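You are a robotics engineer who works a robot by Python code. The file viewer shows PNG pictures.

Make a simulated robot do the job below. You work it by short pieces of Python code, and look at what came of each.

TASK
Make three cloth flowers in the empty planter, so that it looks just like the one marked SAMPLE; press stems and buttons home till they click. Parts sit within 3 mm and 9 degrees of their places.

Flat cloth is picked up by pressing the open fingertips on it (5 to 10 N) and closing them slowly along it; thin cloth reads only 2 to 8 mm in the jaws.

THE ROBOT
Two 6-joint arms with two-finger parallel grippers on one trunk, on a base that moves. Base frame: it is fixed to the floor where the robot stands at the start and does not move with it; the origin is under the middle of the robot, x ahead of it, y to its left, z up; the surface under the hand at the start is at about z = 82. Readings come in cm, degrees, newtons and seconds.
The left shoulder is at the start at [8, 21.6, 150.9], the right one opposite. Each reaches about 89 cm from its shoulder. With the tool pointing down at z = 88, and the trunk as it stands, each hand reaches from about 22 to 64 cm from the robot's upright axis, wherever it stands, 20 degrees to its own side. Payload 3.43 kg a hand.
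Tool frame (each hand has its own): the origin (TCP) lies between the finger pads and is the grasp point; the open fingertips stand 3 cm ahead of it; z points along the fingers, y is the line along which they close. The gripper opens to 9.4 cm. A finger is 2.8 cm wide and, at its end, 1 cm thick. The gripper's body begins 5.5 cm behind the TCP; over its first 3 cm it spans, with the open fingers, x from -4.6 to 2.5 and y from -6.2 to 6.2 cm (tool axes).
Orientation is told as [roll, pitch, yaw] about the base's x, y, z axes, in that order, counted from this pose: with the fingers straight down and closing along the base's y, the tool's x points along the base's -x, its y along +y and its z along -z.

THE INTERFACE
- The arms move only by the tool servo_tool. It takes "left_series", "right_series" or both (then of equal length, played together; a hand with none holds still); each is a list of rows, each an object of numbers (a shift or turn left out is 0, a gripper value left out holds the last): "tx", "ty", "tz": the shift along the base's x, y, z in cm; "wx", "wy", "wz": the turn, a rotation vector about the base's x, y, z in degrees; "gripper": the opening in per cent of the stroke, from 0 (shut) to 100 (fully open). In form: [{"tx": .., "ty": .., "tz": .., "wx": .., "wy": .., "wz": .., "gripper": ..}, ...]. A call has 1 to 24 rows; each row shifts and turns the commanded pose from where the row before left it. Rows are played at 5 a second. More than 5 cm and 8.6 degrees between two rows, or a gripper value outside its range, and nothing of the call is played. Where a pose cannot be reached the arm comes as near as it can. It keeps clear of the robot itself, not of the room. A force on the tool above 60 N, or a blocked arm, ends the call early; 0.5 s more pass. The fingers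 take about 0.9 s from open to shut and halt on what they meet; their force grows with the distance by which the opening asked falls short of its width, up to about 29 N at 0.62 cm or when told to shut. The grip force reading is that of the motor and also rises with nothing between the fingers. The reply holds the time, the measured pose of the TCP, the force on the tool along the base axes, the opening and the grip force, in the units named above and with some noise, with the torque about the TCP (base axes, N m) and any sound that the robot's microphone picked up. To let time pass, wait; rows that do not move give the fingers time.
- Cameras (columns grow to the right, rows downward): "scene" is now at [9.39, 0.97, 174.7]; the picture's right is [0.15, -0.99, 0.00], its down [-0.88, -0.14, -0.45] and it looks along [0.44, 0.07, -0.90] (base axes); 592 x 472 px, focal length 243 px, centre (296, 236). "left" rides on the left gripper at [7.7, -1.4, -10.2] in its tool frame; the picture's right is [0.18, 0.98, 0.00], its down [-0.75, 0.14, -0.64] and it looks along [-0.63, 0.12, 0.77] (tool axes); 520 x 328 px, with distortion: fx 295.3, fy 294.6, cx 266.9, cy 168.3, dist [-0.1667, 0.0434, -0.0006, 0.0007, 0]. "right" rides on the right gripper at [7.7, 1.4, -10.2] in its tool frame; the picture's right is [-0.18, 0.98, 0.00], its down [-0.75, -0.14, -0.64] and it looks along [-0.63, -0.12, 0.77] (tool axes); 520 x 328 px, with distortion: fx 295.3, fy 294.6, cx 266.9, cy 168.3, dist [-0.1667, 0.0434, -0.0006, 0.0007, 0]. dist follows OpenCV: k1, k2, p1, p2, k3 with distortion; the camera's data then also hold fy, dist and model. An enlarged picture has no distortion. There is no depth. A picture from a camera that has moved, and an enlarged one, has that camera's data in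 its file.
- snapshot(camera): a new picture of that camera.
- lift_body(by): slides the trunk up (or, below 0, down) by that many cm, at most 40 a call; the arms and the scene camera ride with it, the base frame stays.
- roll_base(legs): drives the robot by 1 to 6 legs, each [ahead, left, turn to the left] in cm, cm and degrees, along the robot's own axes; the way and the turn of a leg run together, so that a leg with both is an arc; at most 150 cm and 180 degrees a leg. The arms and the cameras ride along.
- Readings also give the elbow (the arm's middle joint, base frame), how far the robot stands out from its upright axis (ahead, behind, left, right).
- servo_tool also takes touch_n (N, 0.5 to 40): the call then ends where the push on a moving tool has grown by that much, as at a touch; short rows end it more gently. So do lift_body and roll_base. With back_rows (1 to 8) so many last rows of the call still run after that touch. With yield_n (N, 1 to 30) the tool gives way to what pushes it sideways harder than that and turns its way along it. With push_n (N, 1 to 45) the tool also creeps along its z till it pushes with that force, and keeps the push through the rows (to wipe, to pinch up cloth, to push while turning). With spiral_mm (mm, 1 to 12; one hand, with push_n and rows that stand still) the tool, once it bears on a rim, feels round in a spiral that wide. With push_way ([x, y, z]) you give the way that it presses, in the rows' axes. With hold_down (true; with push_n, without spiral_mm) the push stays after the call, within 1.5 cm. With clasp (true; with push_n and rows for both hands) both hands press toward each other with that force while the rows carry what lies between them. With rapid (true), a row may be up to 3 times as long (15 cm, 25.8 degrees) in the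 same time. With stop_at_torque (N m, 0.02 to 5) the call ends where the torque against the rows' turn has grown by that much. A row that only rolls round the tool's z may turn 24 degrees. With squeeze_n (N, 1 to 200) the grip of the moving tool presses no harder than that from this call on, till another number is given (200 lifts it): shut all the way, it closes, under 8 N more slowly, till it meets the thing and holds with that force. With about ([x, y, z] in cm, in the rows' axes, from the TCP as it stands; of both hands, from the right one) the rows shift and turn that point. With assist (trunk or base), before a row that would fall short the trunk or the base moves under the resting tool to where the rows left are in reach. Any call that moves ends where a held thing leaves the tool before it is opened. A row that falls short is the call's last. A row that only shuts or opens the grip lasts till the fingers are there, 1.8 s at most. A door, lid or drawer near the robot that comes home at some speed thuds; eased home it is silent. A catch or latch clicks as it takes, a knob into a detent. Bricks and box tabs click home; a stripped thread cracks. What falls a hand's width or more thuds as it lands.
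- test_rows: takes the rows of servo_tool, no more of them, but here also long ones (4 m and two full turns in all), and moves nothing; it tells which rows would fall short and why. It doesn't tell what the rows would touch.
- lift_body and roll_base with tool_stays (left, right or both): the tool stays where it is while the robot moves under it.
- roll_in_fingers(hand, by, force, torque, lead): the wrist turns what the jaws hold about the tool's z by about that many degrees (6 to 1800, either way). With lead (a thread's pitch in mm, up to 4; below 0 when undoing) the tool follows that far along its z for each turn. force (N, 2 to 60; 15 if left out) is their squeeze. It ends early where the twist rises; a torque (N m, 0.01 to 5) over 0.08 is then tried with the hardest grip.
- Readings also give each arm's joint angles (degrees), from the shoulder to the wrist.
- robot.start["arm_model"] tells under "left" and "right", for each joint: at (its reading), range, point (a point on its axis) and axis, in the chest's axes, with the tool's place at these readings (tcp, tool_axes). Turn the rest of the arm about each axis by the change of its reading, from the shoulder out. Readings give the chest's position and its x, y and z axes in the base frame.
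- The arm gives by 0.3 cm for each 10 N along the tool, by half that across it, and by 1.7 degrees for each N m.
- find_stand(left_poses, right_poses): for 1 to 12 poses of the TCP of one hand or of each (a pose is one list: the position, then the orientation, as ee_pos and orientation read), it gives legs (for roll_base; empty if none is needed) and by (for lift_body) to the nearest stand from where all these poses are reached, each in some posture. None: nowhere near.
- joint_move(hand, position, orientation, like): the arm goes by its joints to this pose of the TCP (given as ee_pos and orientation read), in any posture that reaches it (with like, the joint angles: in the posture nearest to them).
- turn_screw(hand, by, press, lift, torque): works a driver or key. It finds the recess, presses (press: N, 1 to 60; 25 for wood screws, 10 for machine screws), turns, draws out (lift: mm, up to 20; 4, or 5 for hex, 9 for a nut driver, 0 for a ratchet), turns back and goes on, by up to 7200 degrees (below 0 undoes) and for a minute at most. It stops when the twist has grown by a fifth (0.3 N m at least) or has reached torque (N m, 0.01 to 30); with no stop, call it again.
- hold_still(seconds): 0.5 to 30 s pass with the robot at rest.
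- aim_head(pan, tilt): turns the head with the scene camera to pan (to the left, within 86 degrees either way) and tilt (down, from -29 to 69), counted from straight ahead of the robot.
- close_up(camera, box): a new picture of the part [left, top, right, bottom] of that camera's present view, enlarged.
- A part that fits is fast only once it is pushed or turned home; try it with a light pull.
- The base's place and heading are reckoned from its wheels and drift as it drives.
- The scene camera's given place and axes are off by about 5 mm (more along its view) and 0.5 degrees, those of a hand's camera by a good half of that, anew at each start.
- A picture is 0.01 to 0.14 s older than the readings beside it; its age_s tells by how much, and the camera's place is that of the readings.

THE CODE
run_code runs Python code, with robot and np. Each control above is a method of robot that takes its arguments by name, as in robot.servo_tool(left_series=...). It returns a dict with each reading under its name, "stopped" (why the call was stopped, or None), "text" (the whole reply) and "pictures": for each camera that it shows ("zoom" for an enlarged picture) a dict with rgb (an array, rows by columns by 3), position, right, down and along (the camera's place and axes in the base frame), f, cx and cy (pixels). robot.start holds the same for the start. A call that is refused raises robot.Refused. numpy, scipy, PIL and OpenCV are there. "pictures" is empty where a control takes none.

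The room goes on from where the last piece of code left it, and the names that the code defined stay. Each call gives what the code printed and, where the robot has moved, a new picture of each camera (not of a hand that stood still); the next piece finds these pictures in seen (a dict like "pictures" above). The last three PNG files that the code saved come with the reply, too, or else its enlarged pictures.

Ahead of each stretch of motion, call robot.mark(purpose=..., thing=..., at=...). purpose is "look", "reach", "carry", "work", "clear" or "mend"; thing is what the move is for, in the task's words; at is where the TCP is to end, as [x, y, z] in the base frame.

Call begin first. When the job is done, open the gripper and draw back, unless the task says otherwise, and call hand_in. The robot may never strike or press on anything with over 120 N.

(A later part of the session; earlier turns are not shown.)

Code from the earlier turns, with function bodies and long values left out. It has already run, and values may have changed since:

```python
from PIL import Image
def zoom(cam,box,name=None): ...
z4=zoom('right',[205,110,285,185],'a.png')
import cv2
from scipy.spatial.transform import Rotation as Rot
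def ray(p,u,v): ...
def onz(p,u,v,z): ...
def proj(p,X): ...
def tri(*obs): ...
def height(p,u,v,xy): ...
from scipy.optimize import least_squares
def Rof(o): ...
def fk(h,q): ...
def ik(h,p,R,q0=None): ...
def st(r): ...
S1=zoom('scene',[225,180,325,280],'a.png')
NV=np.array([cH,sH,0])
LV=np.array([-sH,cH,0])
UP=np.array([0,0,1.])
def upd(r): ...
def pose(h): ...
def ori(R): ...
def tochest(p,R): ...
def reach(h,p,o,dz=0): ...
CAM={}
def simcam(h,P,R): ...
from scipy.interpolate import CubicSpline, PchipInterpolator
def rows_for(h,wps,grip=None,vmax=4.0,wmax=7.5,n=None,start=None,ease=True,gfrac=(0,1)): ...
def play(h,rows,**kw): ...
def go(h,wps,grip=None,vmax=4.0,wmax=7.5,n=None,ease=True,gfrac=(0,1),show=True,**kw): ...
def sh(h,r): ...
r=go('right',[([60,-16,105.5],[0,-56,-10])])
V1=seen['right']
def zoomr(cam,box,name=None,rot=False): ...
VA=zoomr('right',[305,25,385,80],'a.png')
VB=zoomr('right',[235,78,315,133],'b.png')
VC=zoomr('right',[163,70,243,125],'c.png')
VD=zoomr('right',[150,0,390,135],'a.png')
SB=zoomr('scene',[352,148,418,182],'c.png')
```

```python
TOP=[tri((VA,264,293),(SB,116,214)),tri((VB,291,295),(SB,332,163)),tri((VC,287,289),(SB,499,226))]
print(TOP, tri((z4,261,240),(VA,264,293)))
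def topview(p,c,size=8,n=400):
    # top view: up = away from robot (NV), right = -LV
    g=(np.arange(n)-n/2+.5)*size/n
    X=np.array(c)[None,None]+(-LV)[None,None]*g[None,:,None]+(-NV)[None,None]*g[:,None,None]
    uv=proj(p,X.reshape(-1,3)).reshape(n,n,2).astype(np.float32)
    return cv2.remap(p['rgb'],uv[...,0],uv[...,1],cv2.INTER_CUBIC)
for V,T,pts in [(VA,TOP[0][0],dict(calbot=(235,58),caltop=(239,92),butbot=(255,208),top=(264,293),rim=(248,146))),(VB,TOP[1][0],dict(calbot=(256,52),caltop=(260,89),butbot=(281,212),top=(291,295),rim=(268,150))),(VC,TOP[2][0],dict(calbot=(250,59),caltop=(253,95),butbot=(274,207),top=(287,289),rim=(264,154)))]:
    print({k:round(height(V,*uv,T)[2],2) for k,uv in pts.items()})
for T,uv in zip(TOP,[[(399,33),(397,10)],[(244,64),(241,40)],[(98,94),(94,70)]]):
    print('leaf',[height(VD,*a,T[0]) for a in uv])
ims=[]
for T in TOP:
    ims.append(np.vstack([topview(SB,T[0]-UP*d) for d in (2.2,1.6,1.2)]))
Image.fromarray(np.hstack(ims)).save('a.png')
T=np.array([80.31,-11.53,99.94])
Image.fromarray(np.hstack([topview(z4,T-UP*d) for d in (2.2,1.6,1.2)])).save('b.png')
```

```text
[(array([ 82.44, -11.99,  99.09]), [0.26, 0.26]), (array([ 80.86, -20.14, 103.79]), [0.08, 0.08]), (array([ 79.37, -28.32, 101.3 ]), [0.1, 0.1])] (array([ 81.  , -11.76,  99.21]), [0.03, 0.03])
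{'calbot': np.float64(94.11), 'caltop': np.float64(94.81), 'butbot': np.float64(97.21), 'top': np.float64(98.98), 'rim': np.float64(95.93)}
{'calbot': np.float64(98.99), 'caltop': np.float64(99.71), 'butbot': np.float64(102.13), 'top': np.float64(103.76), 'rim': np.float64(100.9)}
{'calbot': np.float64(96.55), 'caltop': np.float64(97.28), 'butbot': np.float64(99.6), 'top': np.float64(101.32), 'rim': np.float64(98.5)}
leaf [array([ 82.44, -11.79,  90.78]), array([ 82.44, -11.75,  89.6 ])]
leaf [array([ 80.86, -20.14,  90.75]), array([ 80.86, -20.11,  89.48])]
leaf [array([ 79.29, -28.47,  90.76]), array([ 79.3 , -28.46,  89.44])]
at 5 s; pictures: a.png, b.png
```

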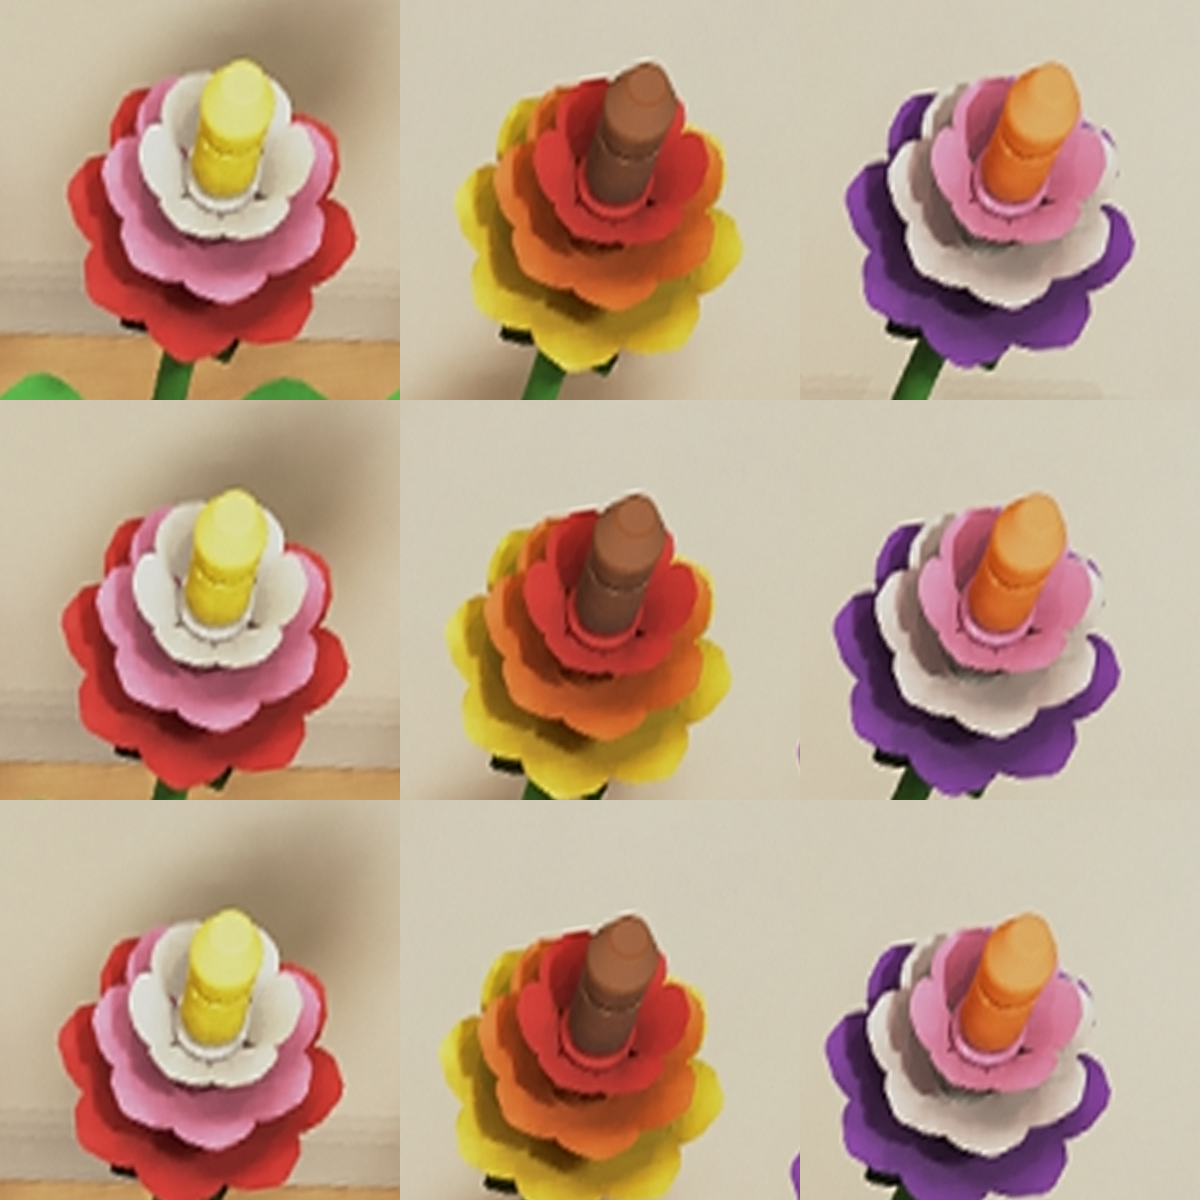

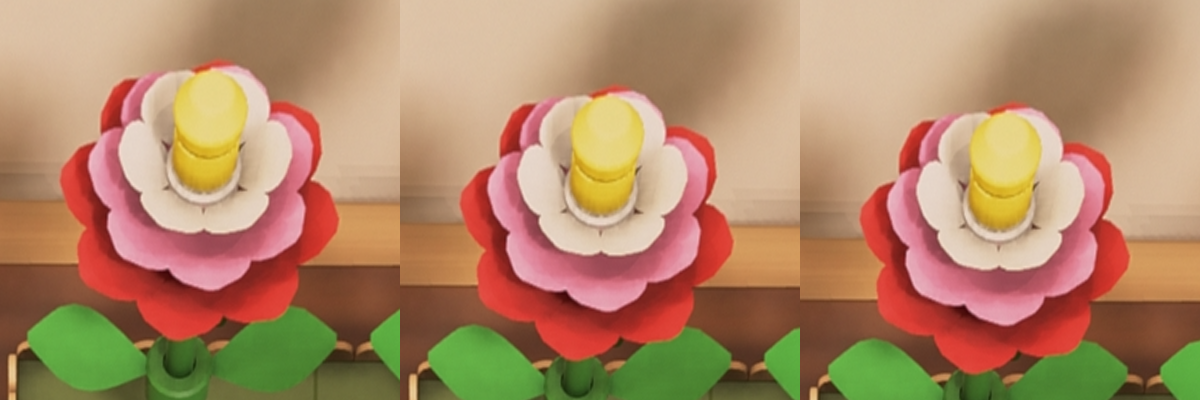

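```python
for h in ('left','right'):
  for i in range(5):
    r=robot.snapshot(camera=h); p=r['pictures'][h]
    if i==0: print(r.keys())
    if h+'_ee_pos' in r:
        P=np.array(r[h+'_ee_pos']);R=Rof(r[h+'_orientation'])
        print(h,P,r[h+'_orientation'],p['position'],R.T@(p['position']-P),np.round(p['along'],4).tolist())
    else: print(h,p['position'],np.round(p['along'],4).tolist(),r['text'][:200])
```

```text
dict_keys(['stopped', 'text', 'taken', 'pictures'])
left [ 55.71  42.07 110.2 ] [0.6416, 0.0044, -0.7671] taken
left [ 55.71  42.07 110.2 ] [0.6416, 0.0044, -0.7671] taken
left [ 55.71  42.07 110.2 ] [0.6416, 0.0044, -0.7671] taken
left [ 55.71  42.07 110.2 ] [0.6416, 0.0044, -0.7671] taken
left [ 55.71  42.07 110.2 ] [0.6416, 0.0044, -0.7671] taken
dict_keys(['stopped', 'text', 'taken', 'pictures'])
right [ 47.61 -12.36 104.91] [0.9526, -0.2885, 0.0959] taken
right [ 47.61 -12.36 104.91] [0.9526, -0.2885, 0.0959] taken
right [ 47.61 -12.36 104.91] [0.9526, -0.2885, 0.0959] taken
right [ 47.61 -12.36 104.91] [0.9526, -0.2885, 0.0959] taken
right [ 47.61 -12.36 104.91] [0.9526, -0.2885, 0.0959] taken
at 5 s; pictures: none, as the robot has not moved
```

```python
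for i in range(4):
    r=upd(robot.hold_still(seconds=0.5))
    for h in ('left','right'):
        p=robot.snapshot(camera=h)['pictures'][h]
        P=np.array(r[h+'_ee_pos']);R=Rof(r[h+'_orientation'])
        print(h,P,r[h+'_orientation'],p['position'],R.T@(p['position']-P),np.round(R.T@p['along'],4).tolist(),r[h+'_force'],r['chest position'])
```

```text
left [63.53 42.14 99.99] [0.0, 0.0, -10.1] [ 55.71  42.07 110.2 ] [  7.69  -1.44 -10.21] [-0.6308, 0.1169, 0.7671] [-0.1, 0.4, 0.4] [2.74, 18.47, 150.81]
right [ 59.97 -16.14 105.51] [0.0, -56.0, -10.1] [ 47.63 -12.38 104.88] [  7.68   1.54 -10.27] [-0.6322, -0.1171, 0.7658] [0.8, -0.6, 0.1] [2.74, 18.47, 150.81]
left [63.54 42.15 99.98] [0.0, 0.0, -10.1] [ 55.72  42.08 110.2 ] [  7.69  -1.44 -10.22] [-0.6308, 0.1168, 0.7671] [-0.7, -0.6, -0.2] [2.75, 18.48, 150.81]
right [ 59.97 -16.13 105.51] [0.0, -56.0, -10.1] [ 47.63 -12.37 104.88] [  7.68   1.54 -10.27] [-0.6322, -0.1171, 0.7659] [-0.1, 0.5, 0.9] [2.75, 18.48, 150.81]
left [63.53 42.15 99.98] [0.0, 0.0, -10.1] [ 55.72  42.08 110.2 ] [  7.68  -1.44 -10.22] [-0.6308, 0.1168, 0.7671] [0.4, -0.3, -0.2] [2.75, 18.48, 150.81]
right [ 59.97 -16.13 105.5 ] [0.0, -56.0, -10.1] [ 47.63 -12.37 104.88] [  7.68   1.54 -10.27] [-0.6322, -0.1171, 0.7659] [0.2, -1.0, -0.1] [2.75, 18.48, 150.81]
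left [63.53 42.15 99.98] [0.0, 0.0, -10.1] [ 55.72  42.08 110.2 ] [  7.68  -1.44 -10.22] [-0.6308, 0.1168, 0.7671] [-1.0, -0.6, -0.6] [2.74, 18.48, 150.81]
right [ 59.97 -16.13 105.5 ] [0.0, -56.0, -10.1] [ 47.63 -12.37 104.88] [  7.68   1.54 -10.27] [-0.6322, -0.1171, 0.7659] [-0.3, -0.8, -0.5] [2.74, 18.48, 150.81]
at 7 s; pictures: scene
```

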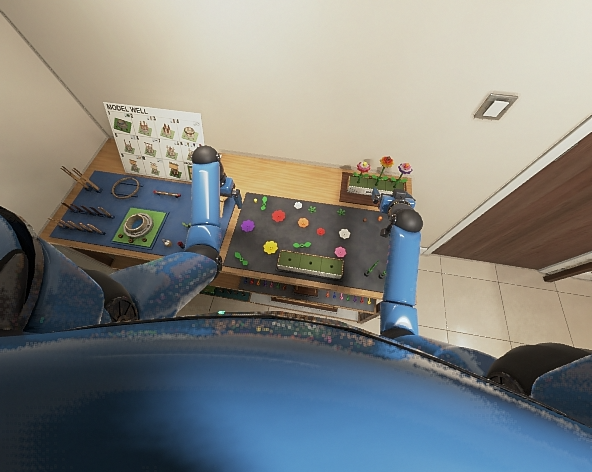

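```python
print(reach('right',[37.5,-21.3,105.5],[0,-7,-10]))
PICS=[]
def snap(h,box=None,name=None):
    p=robot.snapshot(camera=h)['pictures'][h] if box is None else zoom(h,box)
    if h in('left','right'):
        p['P'],p['R']=pose(h); p['hand']=h
    if name: Image.fromarray(p['rgb']).save(name)
    return p
for V in (V1,VA,VB,VC,VD): V['P'],V['R']=pose('right'); V['hand']='right'
robot.mark(purpose='reach',thing='tall stem',at=[37.5,-21.3,105.5])
r=go('right',[([51,-19,107],[0,-30,-10]),([37.5,-21.3,105.5],[0,-7,-10])],grip=7)
A1=snap('right'); print(A1['R'].T@(A1['position']-A1['P']))
```

```text
(array([  21.,   -1.,    0.,  119.,    3., -111.,  -20.]), np.float64(0.0))
t 10.3 right [37.31, -21.3, 105.88] [0.2, -7.0, -9.9] F [0.3, -0.5, 0.3] open 7.0 g 0.2 chest [2.72, 18.48, 150.81]  []
[  7.65   1.39 -10.21]
at 10 s; pictures: scene, right
```

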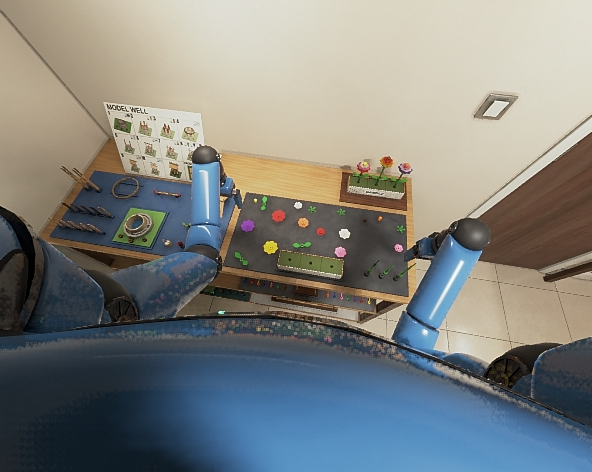

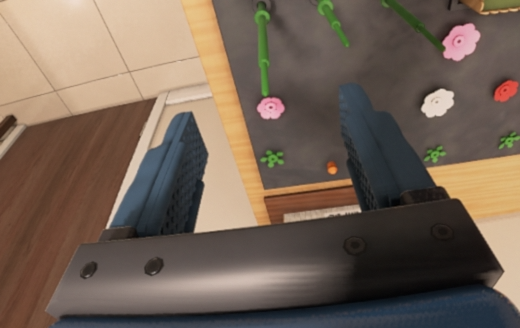

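```python
A2=snap('right',[215,0,385,105],'a.png')
S3=snap('scene',[355,235,425,290],'b.png')
S4=snap('scene',[325,195,420,270],'c.png')
```

```text
at 10 s; pictures: a.png, b.png, c.png
```

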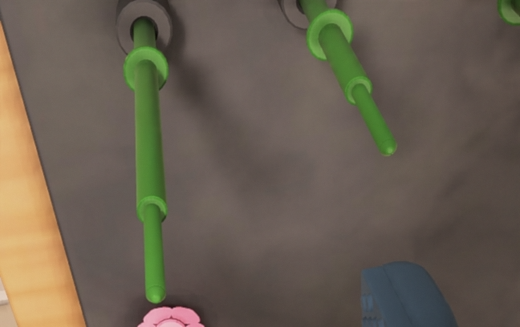

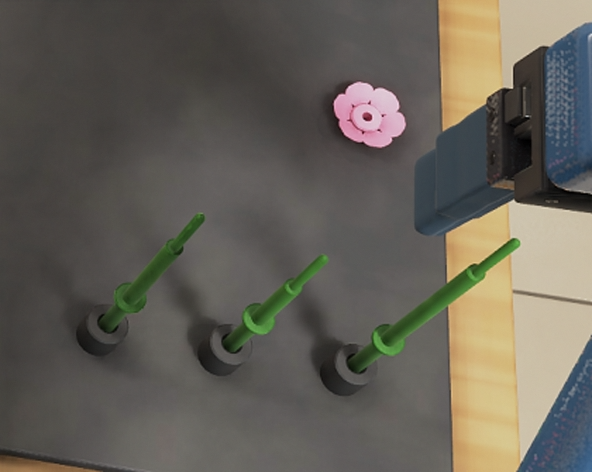

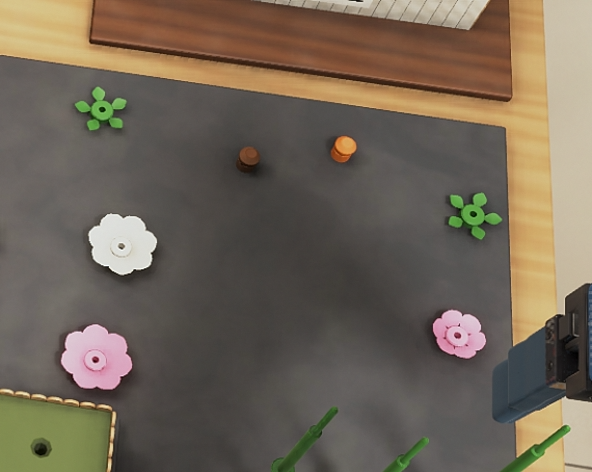

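```python
for n,a,b in [('tip',(155,295),(516,243)),('sh',(152,207),(476,272)),('col',(146,69),(388,340)),('hold',(143,29),(354,364)),('tip2',(388,149),(323,259)),('col2',(330,34),(258,319))]:
    print(n,tri((A2,*a),(S3,*b)))
print('pinkS',tri((A1,271,108),(S4,457,333)),'cal3',tri((A1,273,159),(S4,473,214)),'cal2',tri((A1,435,154),(S4,102,110)),'whiteM',tri((A1,438,102),(S4,121,246)),'pinkM',tri((A1,461,41),(S4,95,359)))
A3=snap('right',[235,85,345,180],'a.png')
A4=snap('right',[405,15,520,170],'b.png')
```

```text
tip (array([ 37.96, -21.61, 100.34]), [0.25, 0.25])
sh (array([ 37.85, -21.51,  96.98]), [0.34, 0.34])
col (array([ 37.68, -21.37,  88.55]), [0.34, 0.34])
hold (array([ 37.75, -21.41,  84.62]), [0.38, 0.38])
tip2 (array([ 38.81, -15.91,  96.26]), [0.31, 0.31])
col2 (array([ 38.75, -15.89,  88.54]), [0.36, 0.36])
pinkS (array([ 50.98, -25.31,  82.7 ]), [0.27, 0.27]) cal3 (array([ 59.82, -28.2 ,  82.93]), [0.21, 0.21]) cal2 (array([68.19, -3.39, 83.46]), [0.46, 0.46]) whiteM (array([57.28, -3.53, 83.73]), [0.41, 0.41]) pinkM (array([48.99, -0.94, 83.83]), [0.46, 0.46])
at 10 s; pictures: a.png, b.png
```

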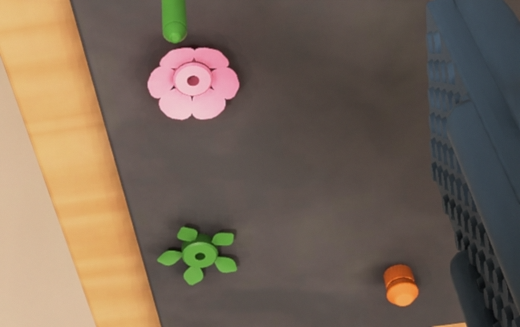

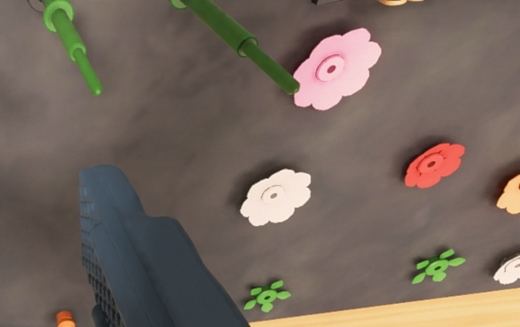

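```python
robot.mark(purpose='reach',thing='tall stem',at=[37.7,-21.4,96.2])
r=go('right',[([37.7,-21.4,100],[0,0,-10])],grip=3.5,vmax=2.5,wmax=3)
B1=snap('right'); print(B1['R'].T@(B1['position']-B1['P']))
B2=snap('right',[185,0,385,190],'a.png')
B3=snap('right',[225,0,335,70],'b.png')
B4=snap('right',[225,125,325,190],'c.png')
```

```text
t 11.5 right [37.99, -21.44, 99.59] [0.2, 0.1, -9.9] F [0.8, 0.3, 0.2] open 3.5 g 0.2 chest [2.76, 18.46, 150.81]  []
[  7.84   1.31 -10.37]
at 12 s; pictures: scene, right, a.png, b.png, c.png
```

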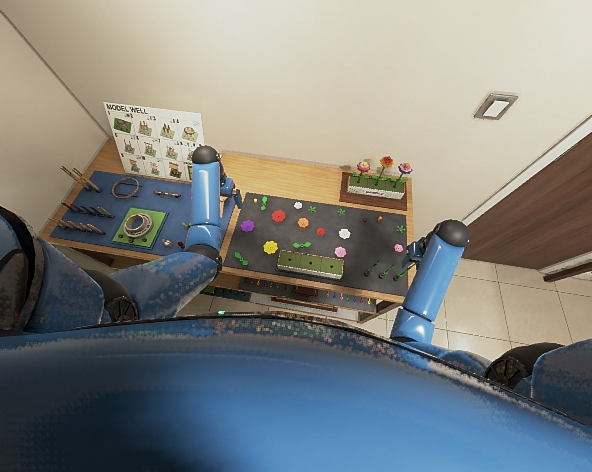

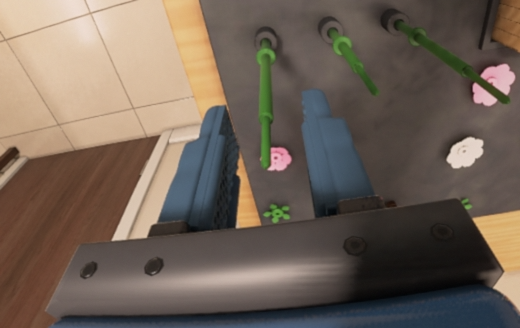

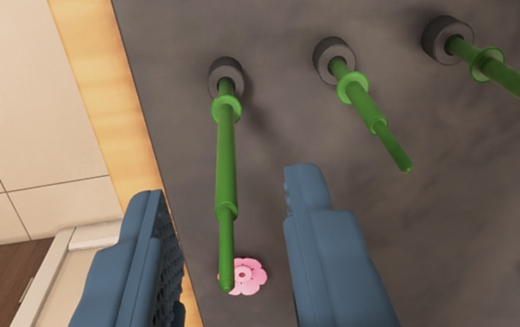

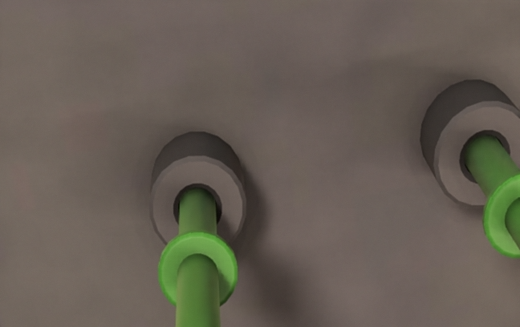

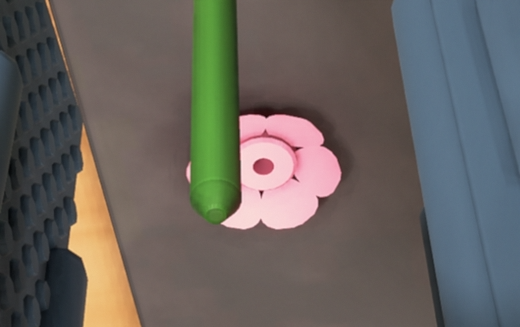

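```python
for V in (A1,A2,A3,A4): assert 'P' in V
CAM['right']['t']=np.array([7.69,1.44,-10.22]); CAM['left']['t']=np.array([7.69,-1.44,-10.22])
def toolcam(p):
    """picture's camera in tool axes (nominal mount)"""
    h=p['hand']; b=CAM[h]; q=dict(p)
    R=p['R']
    q['position']=b['t']; q['right']=R.T@p['right']; q['down']=R.T@p['down']; q['along']=R.T@p['along']
    return q
def overlay(p,pts,name,cam=None,s=2):
    im=cv2.resize(p['rgb'],None,fx=s,fy=s,interpolation=cv2.INTER_CUBIC).copy()
    for X in pts:
        u,v=(proj(cam or p,X)+.5)*s-.5
        cv2.drawMarker(im,(int(round(u)),int(round(v))),(255,0,0),cv2.MARKER_CROSS,9,1)
    Image.fromarray(im).save(name)
B5=snap('right',[195,80,345,175])
pts=[[x,y,3] for x in(-1.4,0,1.4) for y in (-2.75,-1.75,1.75,2.75)]
overlay(B5,pts,'a.png',toolcam(B5))
print(B5['along'],B1['along'],B5['cx'],B5['cy'],B5['f'])
print('holder',tri((A2,143,29),(B3,198,207)),'collar',tri((A2,146,69),(B3,198,272)),'tip',tri((A2,155,294),(B4,215,204)),'pinkS',tri((A3,193,80),(B4,263,166)))
```

```text
[ 0.6  -0.22 -0.77] [ 0.6  -0.22 -0.77] 249.2 304.6 990.8
holder (array([ 37.84, -21.57,  82.88]), [0.01, 0.01]) collar (array([ 36.3 , -20.99,  91.73]), [0.0, 0.0]) tip (array([ 36.92, -21.21, 101.6 ]), [0.02, 0.02]) pinkS (array([ 49.4 , -24.75,  84.47]), [0.01, 0.01])
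at 12 s; pictures: a.png
```

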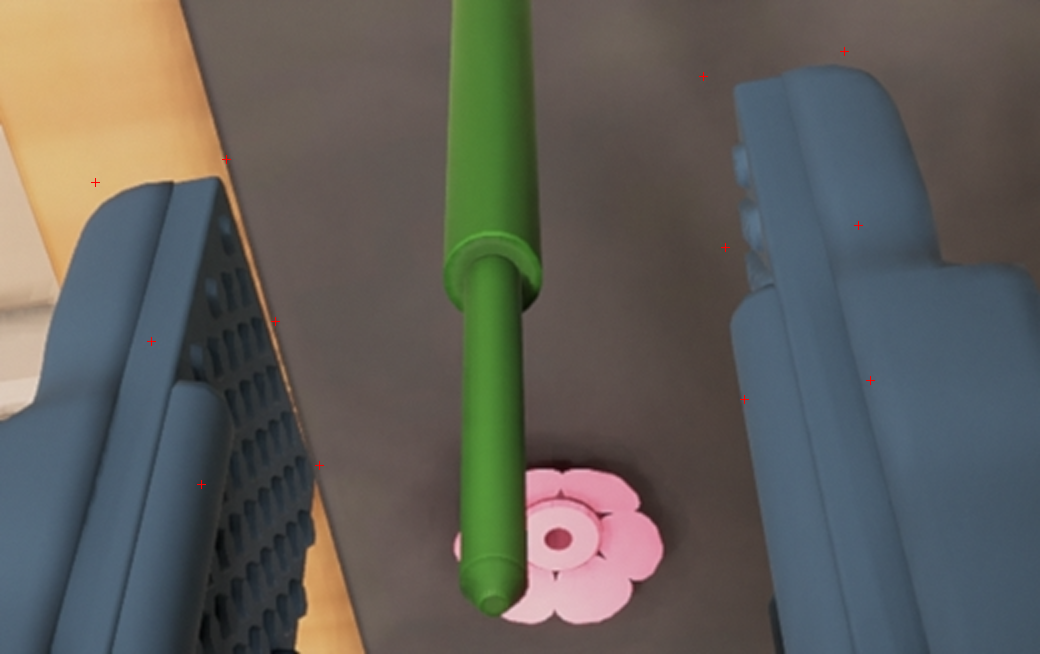

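```python
def half(u,v,s=2): return (u+.5)/s-.5,(v+.5)/s-.5
T5=toolcam(B5)
cl=onz(T5,*half(219,177),3); cr=onz(T5,*half(735,86),3); print(cl,cr,(cl+cr)/2)
P,R=pose('right')
for n,p,uv,z in [('shoulder',B5,half(493,272),97.0),('tip',B5,half(493,603),100.6),('collar',B3,(198,272),88.55),('holder',B3,(198,207),84.6)]:
    X=onz(p,*uv,z); print(n,X,onz(toolcam(p),*uv,(R.T@(X-P))[2]))
```

```text
[ 1.27 -1.84  3.  ] [1.28 1.97 3.  ] [1.28 0.06 3.  ]
shoulder [ 37.56 -21.47  97.  ] [0.35 0.04 2.59]
tip [ 37.77 -21.56 100.6 ] [ 0.17  0.01 -1.01]
collar [ 37.31 -21.37  88.55] [ 0.56  0.06 11.04]
holder [ 37.37 -21.38  84.6 ] [ 0.48  0.04 14.99]
at 12 s; pictures: none, as the robot has not moved
```

```python
CMD={'right':(np.array([37.84,-21.5,99.75]),Rof([0.1,0,-10])),'left':(np.array([63.53,42.15,99.98]),Rof([0,0,-10.1]))}
HIST=[]
def campose(h):
    p=robot.snapshot(camera=h)['pictures'][h]
    M=np.array([p['right'],p['down'],p['along']]).T
    R=Rot.from_matrix(M@CAM[h]['R'].T).as_matrix()
    return p['position']-R@CAM[h]['t'],R
def apply_rows(start,rows):
    P,R=start; P=P.copy()
    for w in rows:
        P=P+[w.get('tx',0),w.get('ty',0),w.get('tz',0)]
        R=Rot.from_rotvec(np.radians([w.get('wx',0),w.get('wy',0),w.get('wz',0)])).as_matrix()@R
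    return P,R
def run(h,rows,show=True,**kw):
    r=play(h,rows,**kw)
    if r['stopped'] or any(k in kw for k in('push_n','yield_n')): CMD[h]=campose(h)
    else: CMD[h]=apply_rows(CMD[h],rows)
    cp=campose(h); HIST.append((h,CMD[h],pose(h),cp))
    if show:
        sh(h,r); print('   cmd',CMD[h][0],ori(CMD[h][1]),'cam',cp[0],ori(cp[1]))
        extra=[l for l in r['text'].split('\n') if not any(l.startswith(k) for k in('time_s','left_','right_','trunk travel','robot x','stands out','chest ','head pan','left joints','right joints'))]
        if extra: print('   ',extra)
    return r
def go(h,wps,grip=None,vmax=4.0,wmax=7.5,n=None,ease=True,gfrac=(0,1),tail=[],**kw):
    return run(h,rows_for(h,wps,grip,vmax,wmax,n,start=CMD[h],ease=ease,gfrac=gfrac)+list(tail),**kw)
def G(cm): return {'gripper':float(np.clip(cm/9.4*100,0,100))}
r=go('right',[([37.55,-21.43,96.2],[0,0,-10])],grip=1.6,vmax=1.5)
robot.mark(purpose='reach',thing='tall stem',at=[37.55,-21.43,96.2])
r=run('right',[G(0),{}])
C1=snap('right',[195,20,345,200],'a.png')
```

```text
t 12.7 right [37.72, -21.52, 96.26] [-0.1, 0.2, -9.9] F [0.3, -0.6, 0.7] open 1.59 g 0.1 chest [2.75, 18.46, 150.81]  []
   cmd [ 37.55 -21.43  96.2 ] [  0.   0. -10.] cam [ 37.55 -21.43  96.25] [-0.31  0.02 -9.88]
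t 13.9 right [37.66, -21.36, 96.38] [-0.2, 0.2, -9.9] F [-0.7, -0.5, 0.8] open 0.61 g 28.8 chest [2.74, 18.47, 150.81]  []
   cmd [ 37.55 -21.43  96.2 ] [  0.   0. -10.] cam [ 37.69 -21.45  96.34] [-0.32  0.02 -9.88]
at 14 s; pictures: scene, right, a.png
```

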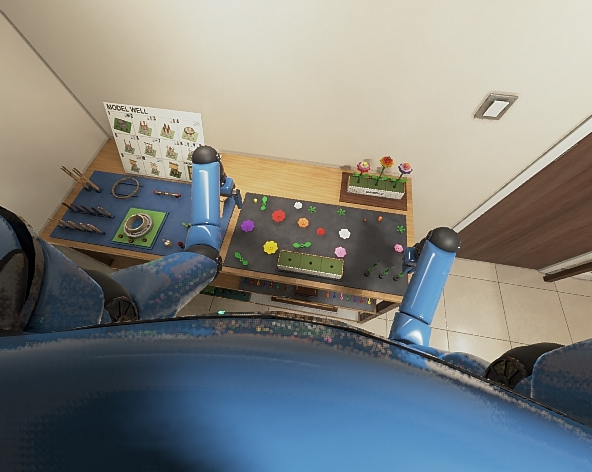

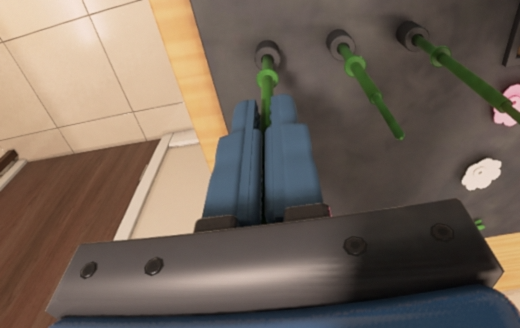

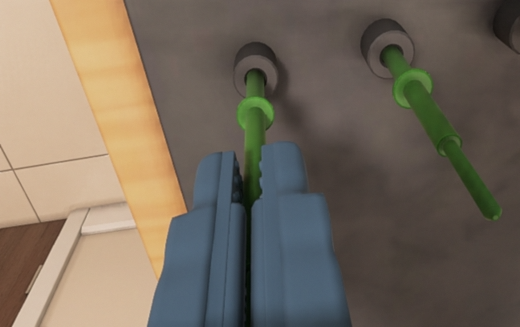

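```python
def snap(h,box=None,name=None):
    p=robot.snapshot(camera=h)['pictures'][h] if box is None else zoom(h,box)
    if h in('left','right'):
        p['hand']=h; p['P']=CMD[h][0].copy(); p['Rc']=CMD[h][1].copy(); p['pos_read']=p['position'].copy(); p['P_read']=pose(h)[0]
        M=np.array([p['right'],p['down'],p['along']]).T
        p['R']=Rot.from_matrix(M@CAM[h]['R'].T).as_matrix()
        p['position']=p['P']+p['R']@CAM[h]['t']
    if name: Image.fromarray(p['rgb']).save(name)
    return p
C2=snap('right',[235,35,300,90])
C3=snap('right',[310,15,440,150])
robot.mark(purpose='carry',thing='tall stem',at=[44.4,11.5,102.3])
r=go('right',[([37.55,-21.43,99.3],None),([41.5,-20.5,101.8],None),([44.5,-11,102.4],None),([44.4,11.5,102.3],None)],vmax=3.5)
D1=snap('right',[225,15,315,100],'b.png')
Image.fromarray(C2['rgb']).save('a.png')
S5=snap('scene',[275,235,350,290],'c.png')
```

```text
t 17.4 right [44.44, 11.44, 102.19] [0.0, 0.2, -9.9] F [0.2, 0.6, -0.3] open 0.61 g 28.9 chest [2.74, 18.52, 150.81]  []
   cmd [ 44.4  11.5 102.3] [  0.   0. -10.] cam [ 44.41  11.49 102.19] [-0.07  0.01 -9.99]
at 17 s; pictures: scene, right, b.png, a.png, c.png
```

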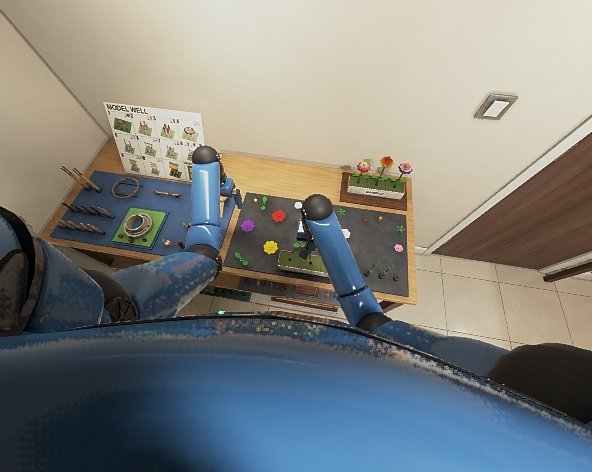

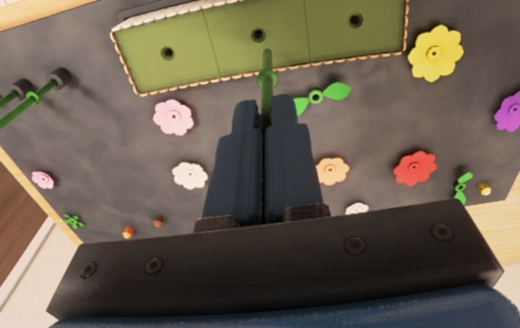

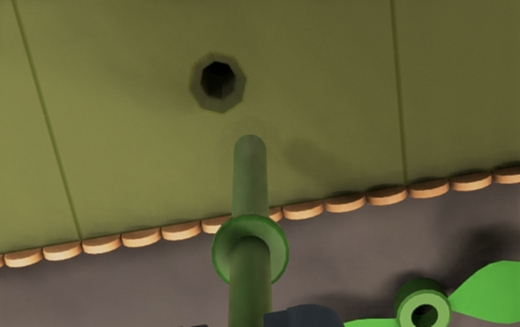

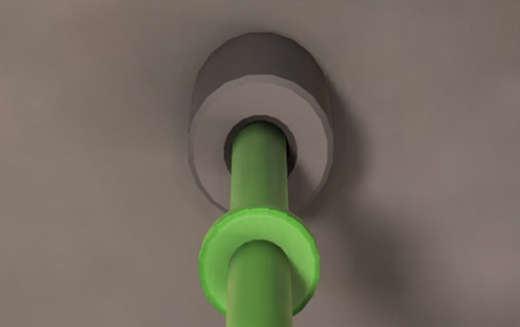

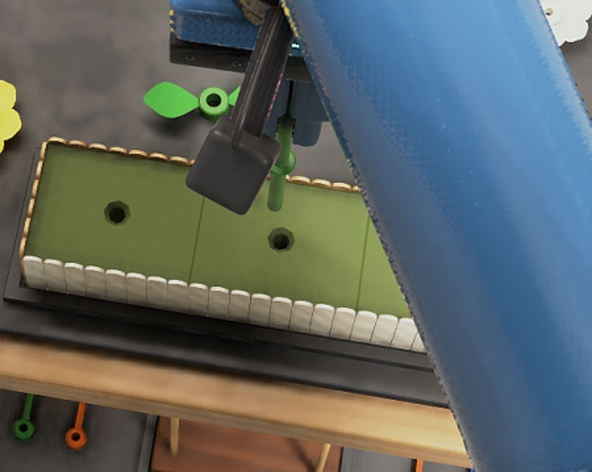

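```python
from scipy.ndimage import map_coordinates, gaussian_filter
from scipy.optimize import minimize
def patch(p,c,size,n,ax=None):
    e1,e2=(-LV,-NV) if ax is None else ax
    g=(np.arange(n)-n/2+.5)*size/n
    X=np.array(c,float)[None,None]+e1[None,None]*g[None,:,None]+e2[None,None]*g[:,None,None]
    uv=proj(p,X.reshape(-1,3)).reshape(n,n,2).astype(np.float32)
    return cv2.remap(p['rgb'],uv[...,0],uv[...,1],cv2.INTER_CUBIC),e1,e2
def findcirc(p,X0,r0,search=0.6,size=None,ax=None,dr=0.15,sign=0,arc=None,res=0.0125):
    size=size or 2*(r0*1.3+search)+0.3; n=int(size/res); size=n*res
    im,e1,e2=patch(p,X0,size,n,ax); f=im.astype(float)
    pix=np.linalg.norm(np.array(X0)-p['position'])/p['f']
    sg=max(1.0,0.7*pix/res)
    gx=np.stack([gaussian_filter(f[...,k],sg,order=(0,1)) for k in range(3)],-1); gy=np.stack([gaussian_filter(f[...,k],sg,order=(1,0)) for k in range(3)],-1)
    th=np.linspace(0,2*np.pi,48,endpoint=False) if arc is None else np.radians(np.linspace(*arc,40)); cs,sn=np.cos(th),np.sin(th)
    def score(cx,cy,r):
        x=np.asarray(cx)[...,None]+r*cs; y=np.asarray(cy)[...,None]+r*sn
        G=[map_coordinates(gx[...,k],[y,x],order=1)*cs+map_coordinates(gy[...,k],[y,x],order=1)*sn for k in range(3)]
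        if sign: m=np.maximum(sign*(G[0]+G[1]+G[2]),0)
        else: m=np.sqrt(G[0]**2+G[1]**2+G[2]**2)
        return np.sqrt(m).mean(-1)
    c0=(n-1)/2; g=np.arange(-search,search+1e-6,0.025)/res+c0; CX,CY=np.meshgrid(g,g); best=None
    for r in np.linspace(r0*(1-dr),r0*(1+dr),5)/res:
        S=score(CX,CY,r); i=np.unravel_index(S.argmax(),S.shape)
        if best is None or S[i]>best[0]: best=(S[i],CX[i],CY[i],r)
    s=minimize(lambda v:-score(v[0],v[1],v[2]),best[1:],method='Nelder-Mead',options=dict(xatol=0.05,fatol=1e-4,initial_simplex=np.array(best[1:])+np.vstack([np.zeros(3),np.eye(3)])))
    cx,cy,r=s.x; X=np.array(X0)+e1*(cx-c0)*res+e2*(cy-c0)*res
    vis=im.copy(); 
    for t in th[::2]: cv2.circle(vis,(int(round(cx+r*np.cos(t))),int(round(cy+r*np.sin(t)))),0,(0,255,255),-1)
    return dict(X=X,r=r*res,uv=proj(p,X),vis=vis,score=-s.fun)
def mosaic(ims,name,w=170,cols=7,labels=None):
    T=[cv2.resize(i,(w,w),interpolation=cv2.INTER_AREA if i.shape[0]>w else cv2.INTER_CUBIC) for i in ims]
    if labels:
        for t,l in zip(T,labels): cv2.putText(t,l,(2,12),0,0.42,(255,255,255),1)
    cols=min(cols,len(T))
    while len(T)%cols: T.append(np.zeros_like(T[0]))
    Image.fromarray(np.vstack([np.hstack(T[i:i+cols]) for i in range(0,len(T),cols)])).save(name)
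def zoomat(h,X,half=26,name=None):
    b=snap(h); u,v=proj(b,X); H,W=b['rgb'].shape[:2]; hw=half*W/H
    l=int(np.clip(u-hw,0,W-2*hw)); t=int(np.clip(v-half,0,H-2*half))
    return snap(h,[l,t,int(l+2*hw),int(t+2*half)],name)
# re-base older right pictures on the commanded poses
def rebase(p,P):
    M=np.array([p['right'],p['down'],p['along']]).T; p['R']=Rot.from_matrix(M@CAM['right']['R'].T).as_matrix(); p['P']=np.array(P,float); p['hand']='right'
    p.setdefault('pos_read',p['position'].copy()); p['position']=p['P']+p['R']@CAM['right']['t']
for V in (A1,A2,A3,A4): rebase(V,[37.35,-21.35,105.8])
for V in (B1,B2,B3,B4,B5): rebase(V,[37.84,-21.5,99.75])
D0=snap('right')
OBS=[]
def addobs(name,p,uv,z,r0=0.24,sign=1,search=0.45):
    f=findcirc(p,onz(p,*uv,z),r0,search=search,sign=sign); OBS.append(dict(name=name,p=p,uv=f['uv'],vis=f['vis'],r=f['r'])); return f
for n,uv,z,r0 in [('pinkM',(173,117),83.1,.24),('whiteM',(190,175),83.1,.24),('orangeM',(333,170),83.1,.24),('redL',(415,168),83.1,.24),('yellowL',(434,53),83.1,.24),('leaf2',(316,96),83.4,.41),('pinkS',(42,180),83.1,.24),('leaf1',(461,187),83.4,.41),('h1',(355,20),86.4,.65),('h2',(258,35),86.4,.65),('h3',(167,53),86.4,.65)]:
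    X=onz(D0,*uv,z); Z=zoomat('right',X); addobs(n,Z,proj(Z,X),z,r0)
for n,p,uv,z,r0 in [('pinkS',A3,(193,80),83.1,.24),('cal3',A3,(200,257),83.1,.24),('pinkM',A4,(331,69),83.1,.24),('whiteM',A4,(274,195),83.1,.24),('redS',A4,(432,164),83.1,.24),('pinkS',B4,(263,166),83.1,.24),
   ('purple',S1,(169,218),83.1,.24),('yellowL',S1,(277,320),83.1,.24),('redL',S1,(315,171),83.1,.24),('orangeM',S1,(431,203),83.1,.24),('redS',S1,(514,244),83.1,.24),('whiteS',S1,(407,120),83.1,.24),('cal1',S1,(473,140),83.1,.24),('leaf1',S1,(246,115),83.4,.41),('leaf2',S1,(425,309),83.4,.41),('leaf3',S1,(140,375),83.4,.41),('h1',S1,(367,376),86.4,.65),('h2',S1,(465,392),86.4,.65),('h3',S1,(565,408),86.4,.65),
   ('pinkM',S4,(95,359),83.1,.24),('whiteM',S4,(121,246),83.1,.24),('cal2',S4,(102,110),83.1,.24),('cal3',S4,(473,214),83.1,.24),('pinkS',S4,(457,333),83.1,.24),('h3',S4,(41,447),86.4,.65),('h1',S5,(117,212),86.4,.65),('h2',S5,(281,239),86.4,.65)]:
    addobs(n,p,uv,z,r0)
mosaic([o['vis'] for o in OBS],'a.png',w=140,cols=8,labels=[str(i)+o['name']+' %.2f'%o['r'] for i,o in enumerate(OBS)])
```

```text
at 17 s; pictures: a.png
```

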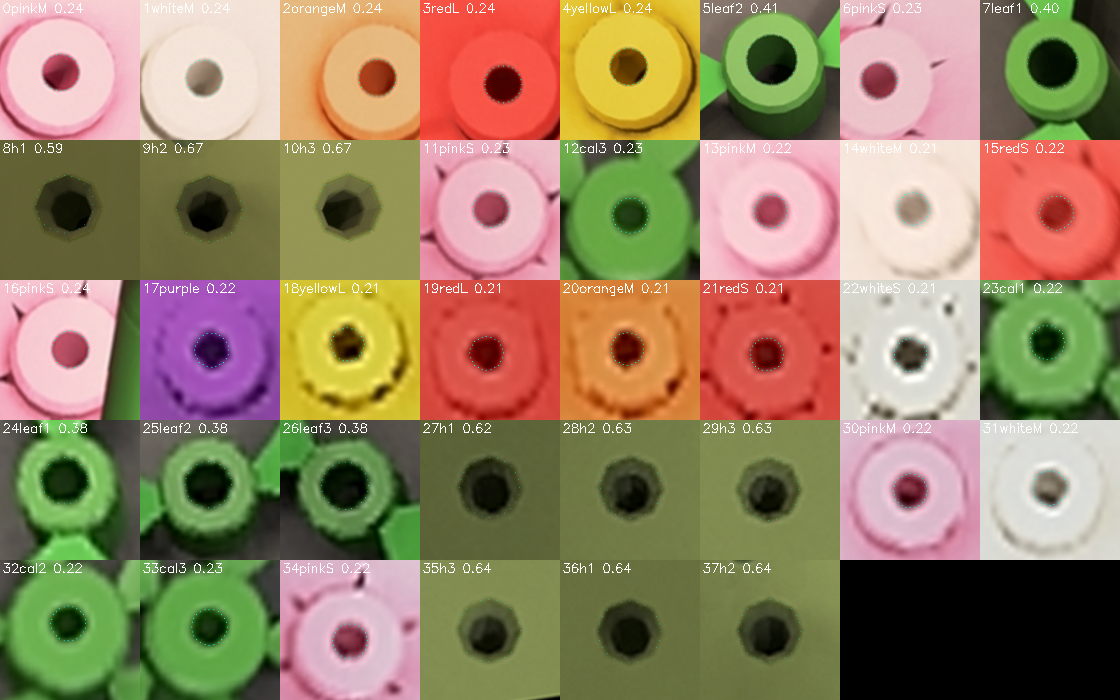

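```python
def man(name,p,u,v,w=1): OBS.append(dict(name=name,p=p,uv=np.array([u,v],float),w=w))
man('hold3',A2,143,29,.5);man('hold3',B3,198,207,.5);man('hold3',C2,260,152,.5);man('hold3',S3,354,364,.5)
man('tip3',A2,155,296,.5);man('tip3',B4,215,212,.5);man('tip3',S3,518,242,.5)
man('tip2',A2,389,151,.5);man('tip2',S3,324,258,.5);man('tip2',B2,408,168,.5);man('tip2',C1,495,215,.5)
FING={'right':[(B5,half(219,177),half(735,86))],'left':[]}
def cls(n):
    if n[:4]=='leaf': return 'leaf'
    if n in('h1','h2','h3'): return 'pl'
    if n[:3]=='cal': return 'cal'
    if n[-1] in 'LMS' or n=='purple': return 'pet'
    return n
ERR={k:np.zeros(6) for k in('scene','left','right')}
def corr(p,e=None,d=None):
    e=ERR[p.get('hand','scene')] if e is None else e
    M=np.array([p['right'],p['down'],p['along']]).T
    q=dict(p); q['position']=p['position']+M@e[:3]; M=M@Rot.from_rotvec(np.radians(e[3:])).as_matrix()
    if d is not None: q['position']=q['position']+d[:3]; M=Rot.from_rotvec(np.radians(d[3:])).as_matrix()@M
    q['right'],q['down'],q['along']=M.T; return q
PT={}
def BA(show=True,ptprior={}):
    names=sorted({o['name'] for o in OBS}); cl=sorted({cls(n) for n in names})
    key=lambda p:(p.get('hand','scene'),)+tuple(np.round(p.get('P',p['position']),2))
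    poses=sorted({key(o['p']) for o in OBS}); cams=['scene','left','right']
    z0={'leaf':83.5,'pl':86.4,'cal':83.1,'pet':83.1}
    for n in names:
        if n not in PT:
            oo=[o for o in OBS if o['name']==n]
            PT[n]=onz(oo[0]['p'],*oo[0]['uv'],z0[cls(n)]) if cls(n) in z0 else tri(*[(o['p'],*o['uv']) for o in oo])[0]
    x0=np.r_[np.concatenate([ERR[c] for c in cams]),np.zeros(6*len(poses)),np.concatenate([PT[n][:2] for n in names]),[np.mean([PT[n][2] for n in names if cls(n)==c]) for c in cl]]
    i1=18;i2=i1+6*len(poses);i3=i2+2*len(names)
    def unpack(x): return {c:x[6*i:6*i+6] for i,c in enumerate(cams)},{k:x[i1+6*i:i1+6*i+6] for i,k in enumerate(poses)},{n:np.r_[x[i2+2*i:i2+2*i+2],x[i3+cl.index(cls(n))]] for i,n in enumerate(names)}
    def f(x):
        E,D,X=unpack(x); res=[]
        for o in OBS:
            p=o['p']; c=p.get('hand','scene'); q=corr(p,E[c],D[key(p)])
            res+=list((proj(q,X[o['name']])-o['uv'])/p['f']/(0.0005)*o.get('w',1))
        for h in FING:
            for p,a,b in FING[h]:
                T=corr(toolcam(p),E[h]); A=onz(T,*a,3);B=onz(T,*b,3)
                res+=[(A[1]+B[1])/2/0.02,((A[0]+B[0])/2-1.33)/0.07]
        for c in cams: res+=list(E[c]/([.4,.4,.7,.5,.5,.5] if c=='scene' else [.2,.2,.3,.3,.3,.3]))
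        for k in poses: res+=list(D[k]/([.1,.1,.1,.08,.08,.08]))
        for c,(z,s) in ptprior.items():
            if c in cl: res.append((x[i3+cl.index(c)]-z)/s)
        return np.array(res)
    s=least_squares(f,x0,loss='soft_l1'); E,D,X=unpack(s.x); ERR.update({c:E[c].copy() for c in cams}); PT.update(X)
    sd=np.sqrt(np.diag(np.linalg.inv(s.jac.T@s.jac)))
    if show:
        for i,c in enumerate(cams): print(c,E[c],'sd',sd[6*i:6*i+6])
        for k in poses: print(k[0],np.array(k[1:]),D[k])
        print({c:(round(s.x[i3+i],2),round(sd[i3+i],2)) for i,c in enumerate(cl)})
        rr=np.linalg.norm(s.fun[:2*len(OBS)].reshape(-1,2),axis=1); print('res',rr.round(1))
    return D
D_=BA()
for n in PT: print(n,PT[n])
```

```text
scene [ 0.33  0.32 -0.04 -0.32 -0.08 -0.09] sd [0.33 0.35 0.38 0.22 0.2  0.2 ]
left [ 0. -0. -0. -0.  0. -0.] sd [0.2 0.2 0.3 0.3 0.3 0.3]
right [-0.05  0.03  0.02  0.17 -0.13  0.31] sd [0.04 0.09 0.26 0.17 0.14 0.18]
right [ 37.35 -21.35 105.8 ] [-0.03 -0.02  0.18  0.06 -0.06 -0.05]
right [ 37.55 -21.43  96.2 ] [ 0.03  0.01  0.01  0.   -0.01  0.  ]
right [ 37.66 -21.36  96.38] [-0.04  0.01 -0.02  0.    0.01  0.  ]
right [ 37.84 -21.5   99.75] [ 0.04  0.   -0.   -0.    0.03 -0.02]
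right [ 44.4  11.5 102.3] [ 0.01  0.01 -0.08 -0.04  0.02  0.06]
scene [ 11.99  17.75 174.7 ] [-0.   -0.01 -0.01  0.   -0.01  0.01]
scene [ 12.01  17.8  174.7 ] [-0.   -0.    0.01  0.   -0.   -0.01]
scene [ 12.11  18.01 174.69] [-0.01 -0.01 -0.   -0.    0.02  0.01]
{'cal': (np.float64(84.04), np.float64(0.33)), 'hold3': (np.float64(85.02), np.float64(0.41)), 'leaf': (np.float64(84.33), np.float64(0.32)), 'pet': (np.float64(83.96), np.float64(0.29)), 'pl': (np.float64(87.38), np.float64(0.31)), 'tip2': (np.float64(96.84), np.float64(0.28)), 'tip3': (np.float64(101.68), np.float64(0.32))}
res [0.  0.5 0.  0.1 0.1 0.1 0.4 0.1 0.3 0.3 0.1 0.6 0.1 0.1 0.5 0.1 0.2 0.  0.3 0.3 0.1 0.2 0.  0.  0.3 0.3 0.  0.9 0.6 0.4 0.4 0.2 0.  0.2 0.7 0.2 0.9
 0.9 0.8 0.9 0.1 0.1 0.5 0.3 1.  1.8 0.4 1.  0.1]
cal1 [68.95  9.08 84.04]
cal2 [67.32 -3.6  84.04]
cal3 [ 58.47 -27.81  84.04]
h1 [44.6  19.14 87.38]
h2 [42.97 11.23 87.38]
h3 [41.45  3.4  87.38]
hold3 [ 37.21 -21.34  85.02]
leaf1 [72.03 30.29 84.33]
leaf2 [51.74 14.13 84.33]
leaf3 [46.23 38.25 84.33]
orangeM [62.3  13.24 83.96]
pinkM [48.49 -1.21 83.96]
pinkS [ 49.67 -24.92  83.96]
purple [61.25 36.78 83.96]
redL [65.85 23.79 83.96]
redS [57.9   6.03 83.96]
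tip2 [ 38.22 -15.93  96.84]
tip3 [ 36.93 -21.26 101.68]
whiteM [56.63 -3.78 83.96]
whiteS [71.17 15.15 83.96]
yellowL [51.13 26.89 83.96]
at 17 s; pictures: none, as the robot has not moved
```

```python
robot.mark(purpose='carry',thing='tall stem',at=[43.31,11.14,101.0])
r=go('right',[([43.31,11.14,101.1],None)],vmax=1.0)
E1=snap('right',[230,25,305,85],'a.png')
S6=snap('scene',[285,240,335,280],'b.png')
```

```text
t 18.2 right [43.32, 10.92, 100.89] [0.1, 0.1, -9.9] F [0.0, 0.0, -0.1] open 0.61 g 28.5 chest [2.74, 18.47, 150.81]  []
   cmd [ 43.31  11.14 101.1 ] [  0.   0. -10.] cam [ 43.32  10.92 101.01] [-0.08  0.04 -9.9 ]
at 18 s; pictures: scene, right, a.png, b.png
```

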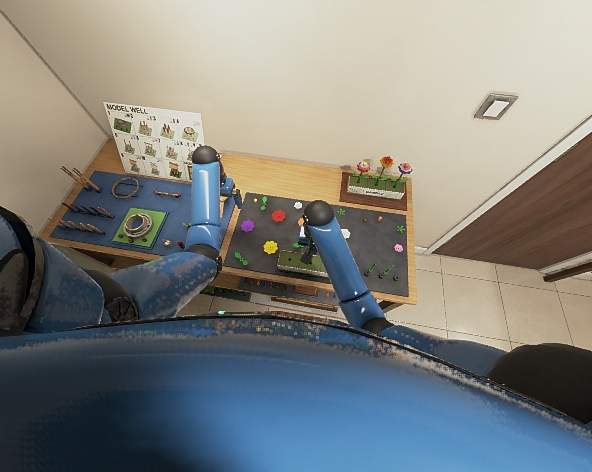

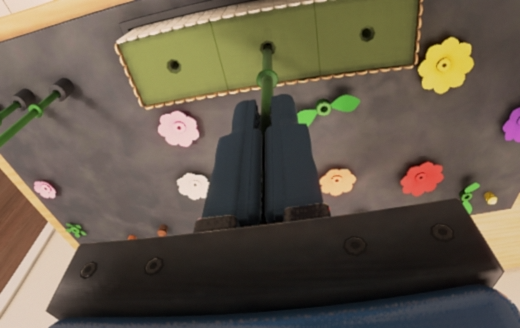

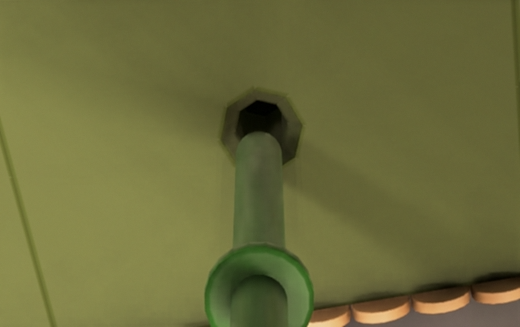

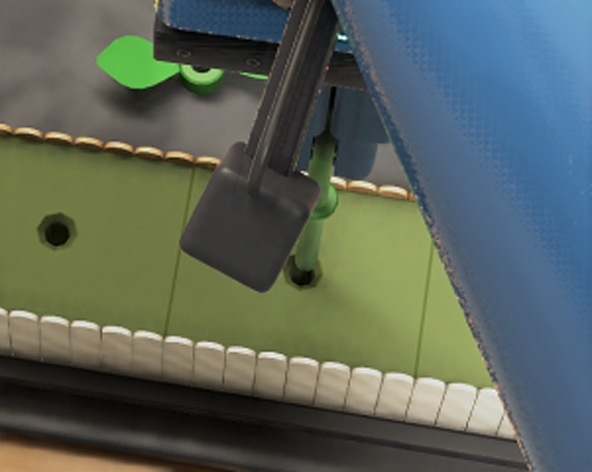

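```python
Ec=corr(E1); print('pred hole',proj(Ec,PT['h2']),'seen (261,128) ->',onz(Ec,261,128,87.38))
for z in (88.4,87.9,87.5): print(z,onz(Ec,258,152,z))
print('scene',[onz(corr(S6),307,264,z) for z in (88.4,87.9,87.5)],onz(corr(S6),302,274,87.38))
print('collar',tri((Ec,260,296),(corr(S6),320,201)))
print('collar diam',[ (z,107*((onz(Ec,260,296,z)-Ec['position'])@Ec['along'])/Ec['f']) for z in (93.5,94,94.5)])
```

```text
pred hole [258.2  140.05] seen (261,128) -> [42.82 11.34 87.38]
88.4 [42.83 11.28 88.4 ]
87.9 [42.98 11.22 87.9 ]
87.5 [43.1  11.18 87.5 ]
scene [array([42.86, 11.16, 88.4 ]), array([43.04, 11.12, 87.9 ]), array([43.18, 11.09, 87.5 ])] [42.89 11.26 87.38]
collar (array([44.25, 10.78, 90.24]), [0.02, 0.02])
collar diam [(93.5, np.float64(1.33411775254701)), (94, np.float64(1.2966999800996093)), (94.5, np.float64(1.259282207652209))]
at 18 s; pictures: none, as the robot has not moved
```

```python
robot.mark(purpose='work',thing='tall stem',at=[43.15,11.25,97.4])
r=go('right',[([43.15,11.25,100.5],None),([43.15,11.25,97.0],None)],vmax=0.5,ease=False,touch_n=6)
E2=snap('right',[230,25,305,105],'a.png')
```

```text
t 20.4 right [43.36, 11.06, 98.0] [-0.2, 0.3, -9.9] F [0.4, -4.0, -0.5] open 0.61 g 28.9 chest [2.63, 18.29, 150.93] STOP:stopped in row 8 (right hand): the force on the tool changed by as much as was asked; the commanded pose now lies on the row's line, as far along as the tool got [('heard', 'snap')]
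   cmd [43.41 11.02 98.25] [ -0.33   0.16 -10.  ] cam [43.41 11.02 98.25] [ -0.33   0.16 -10.  ]
    ['heard: snap', "stopped in row 8 (right hand): the force on the tool changed by as much as was asked; the commanded pose now lies on the row's line, as far along as the tool got"]
at 20 s; pictures: scene, right, a.png
```

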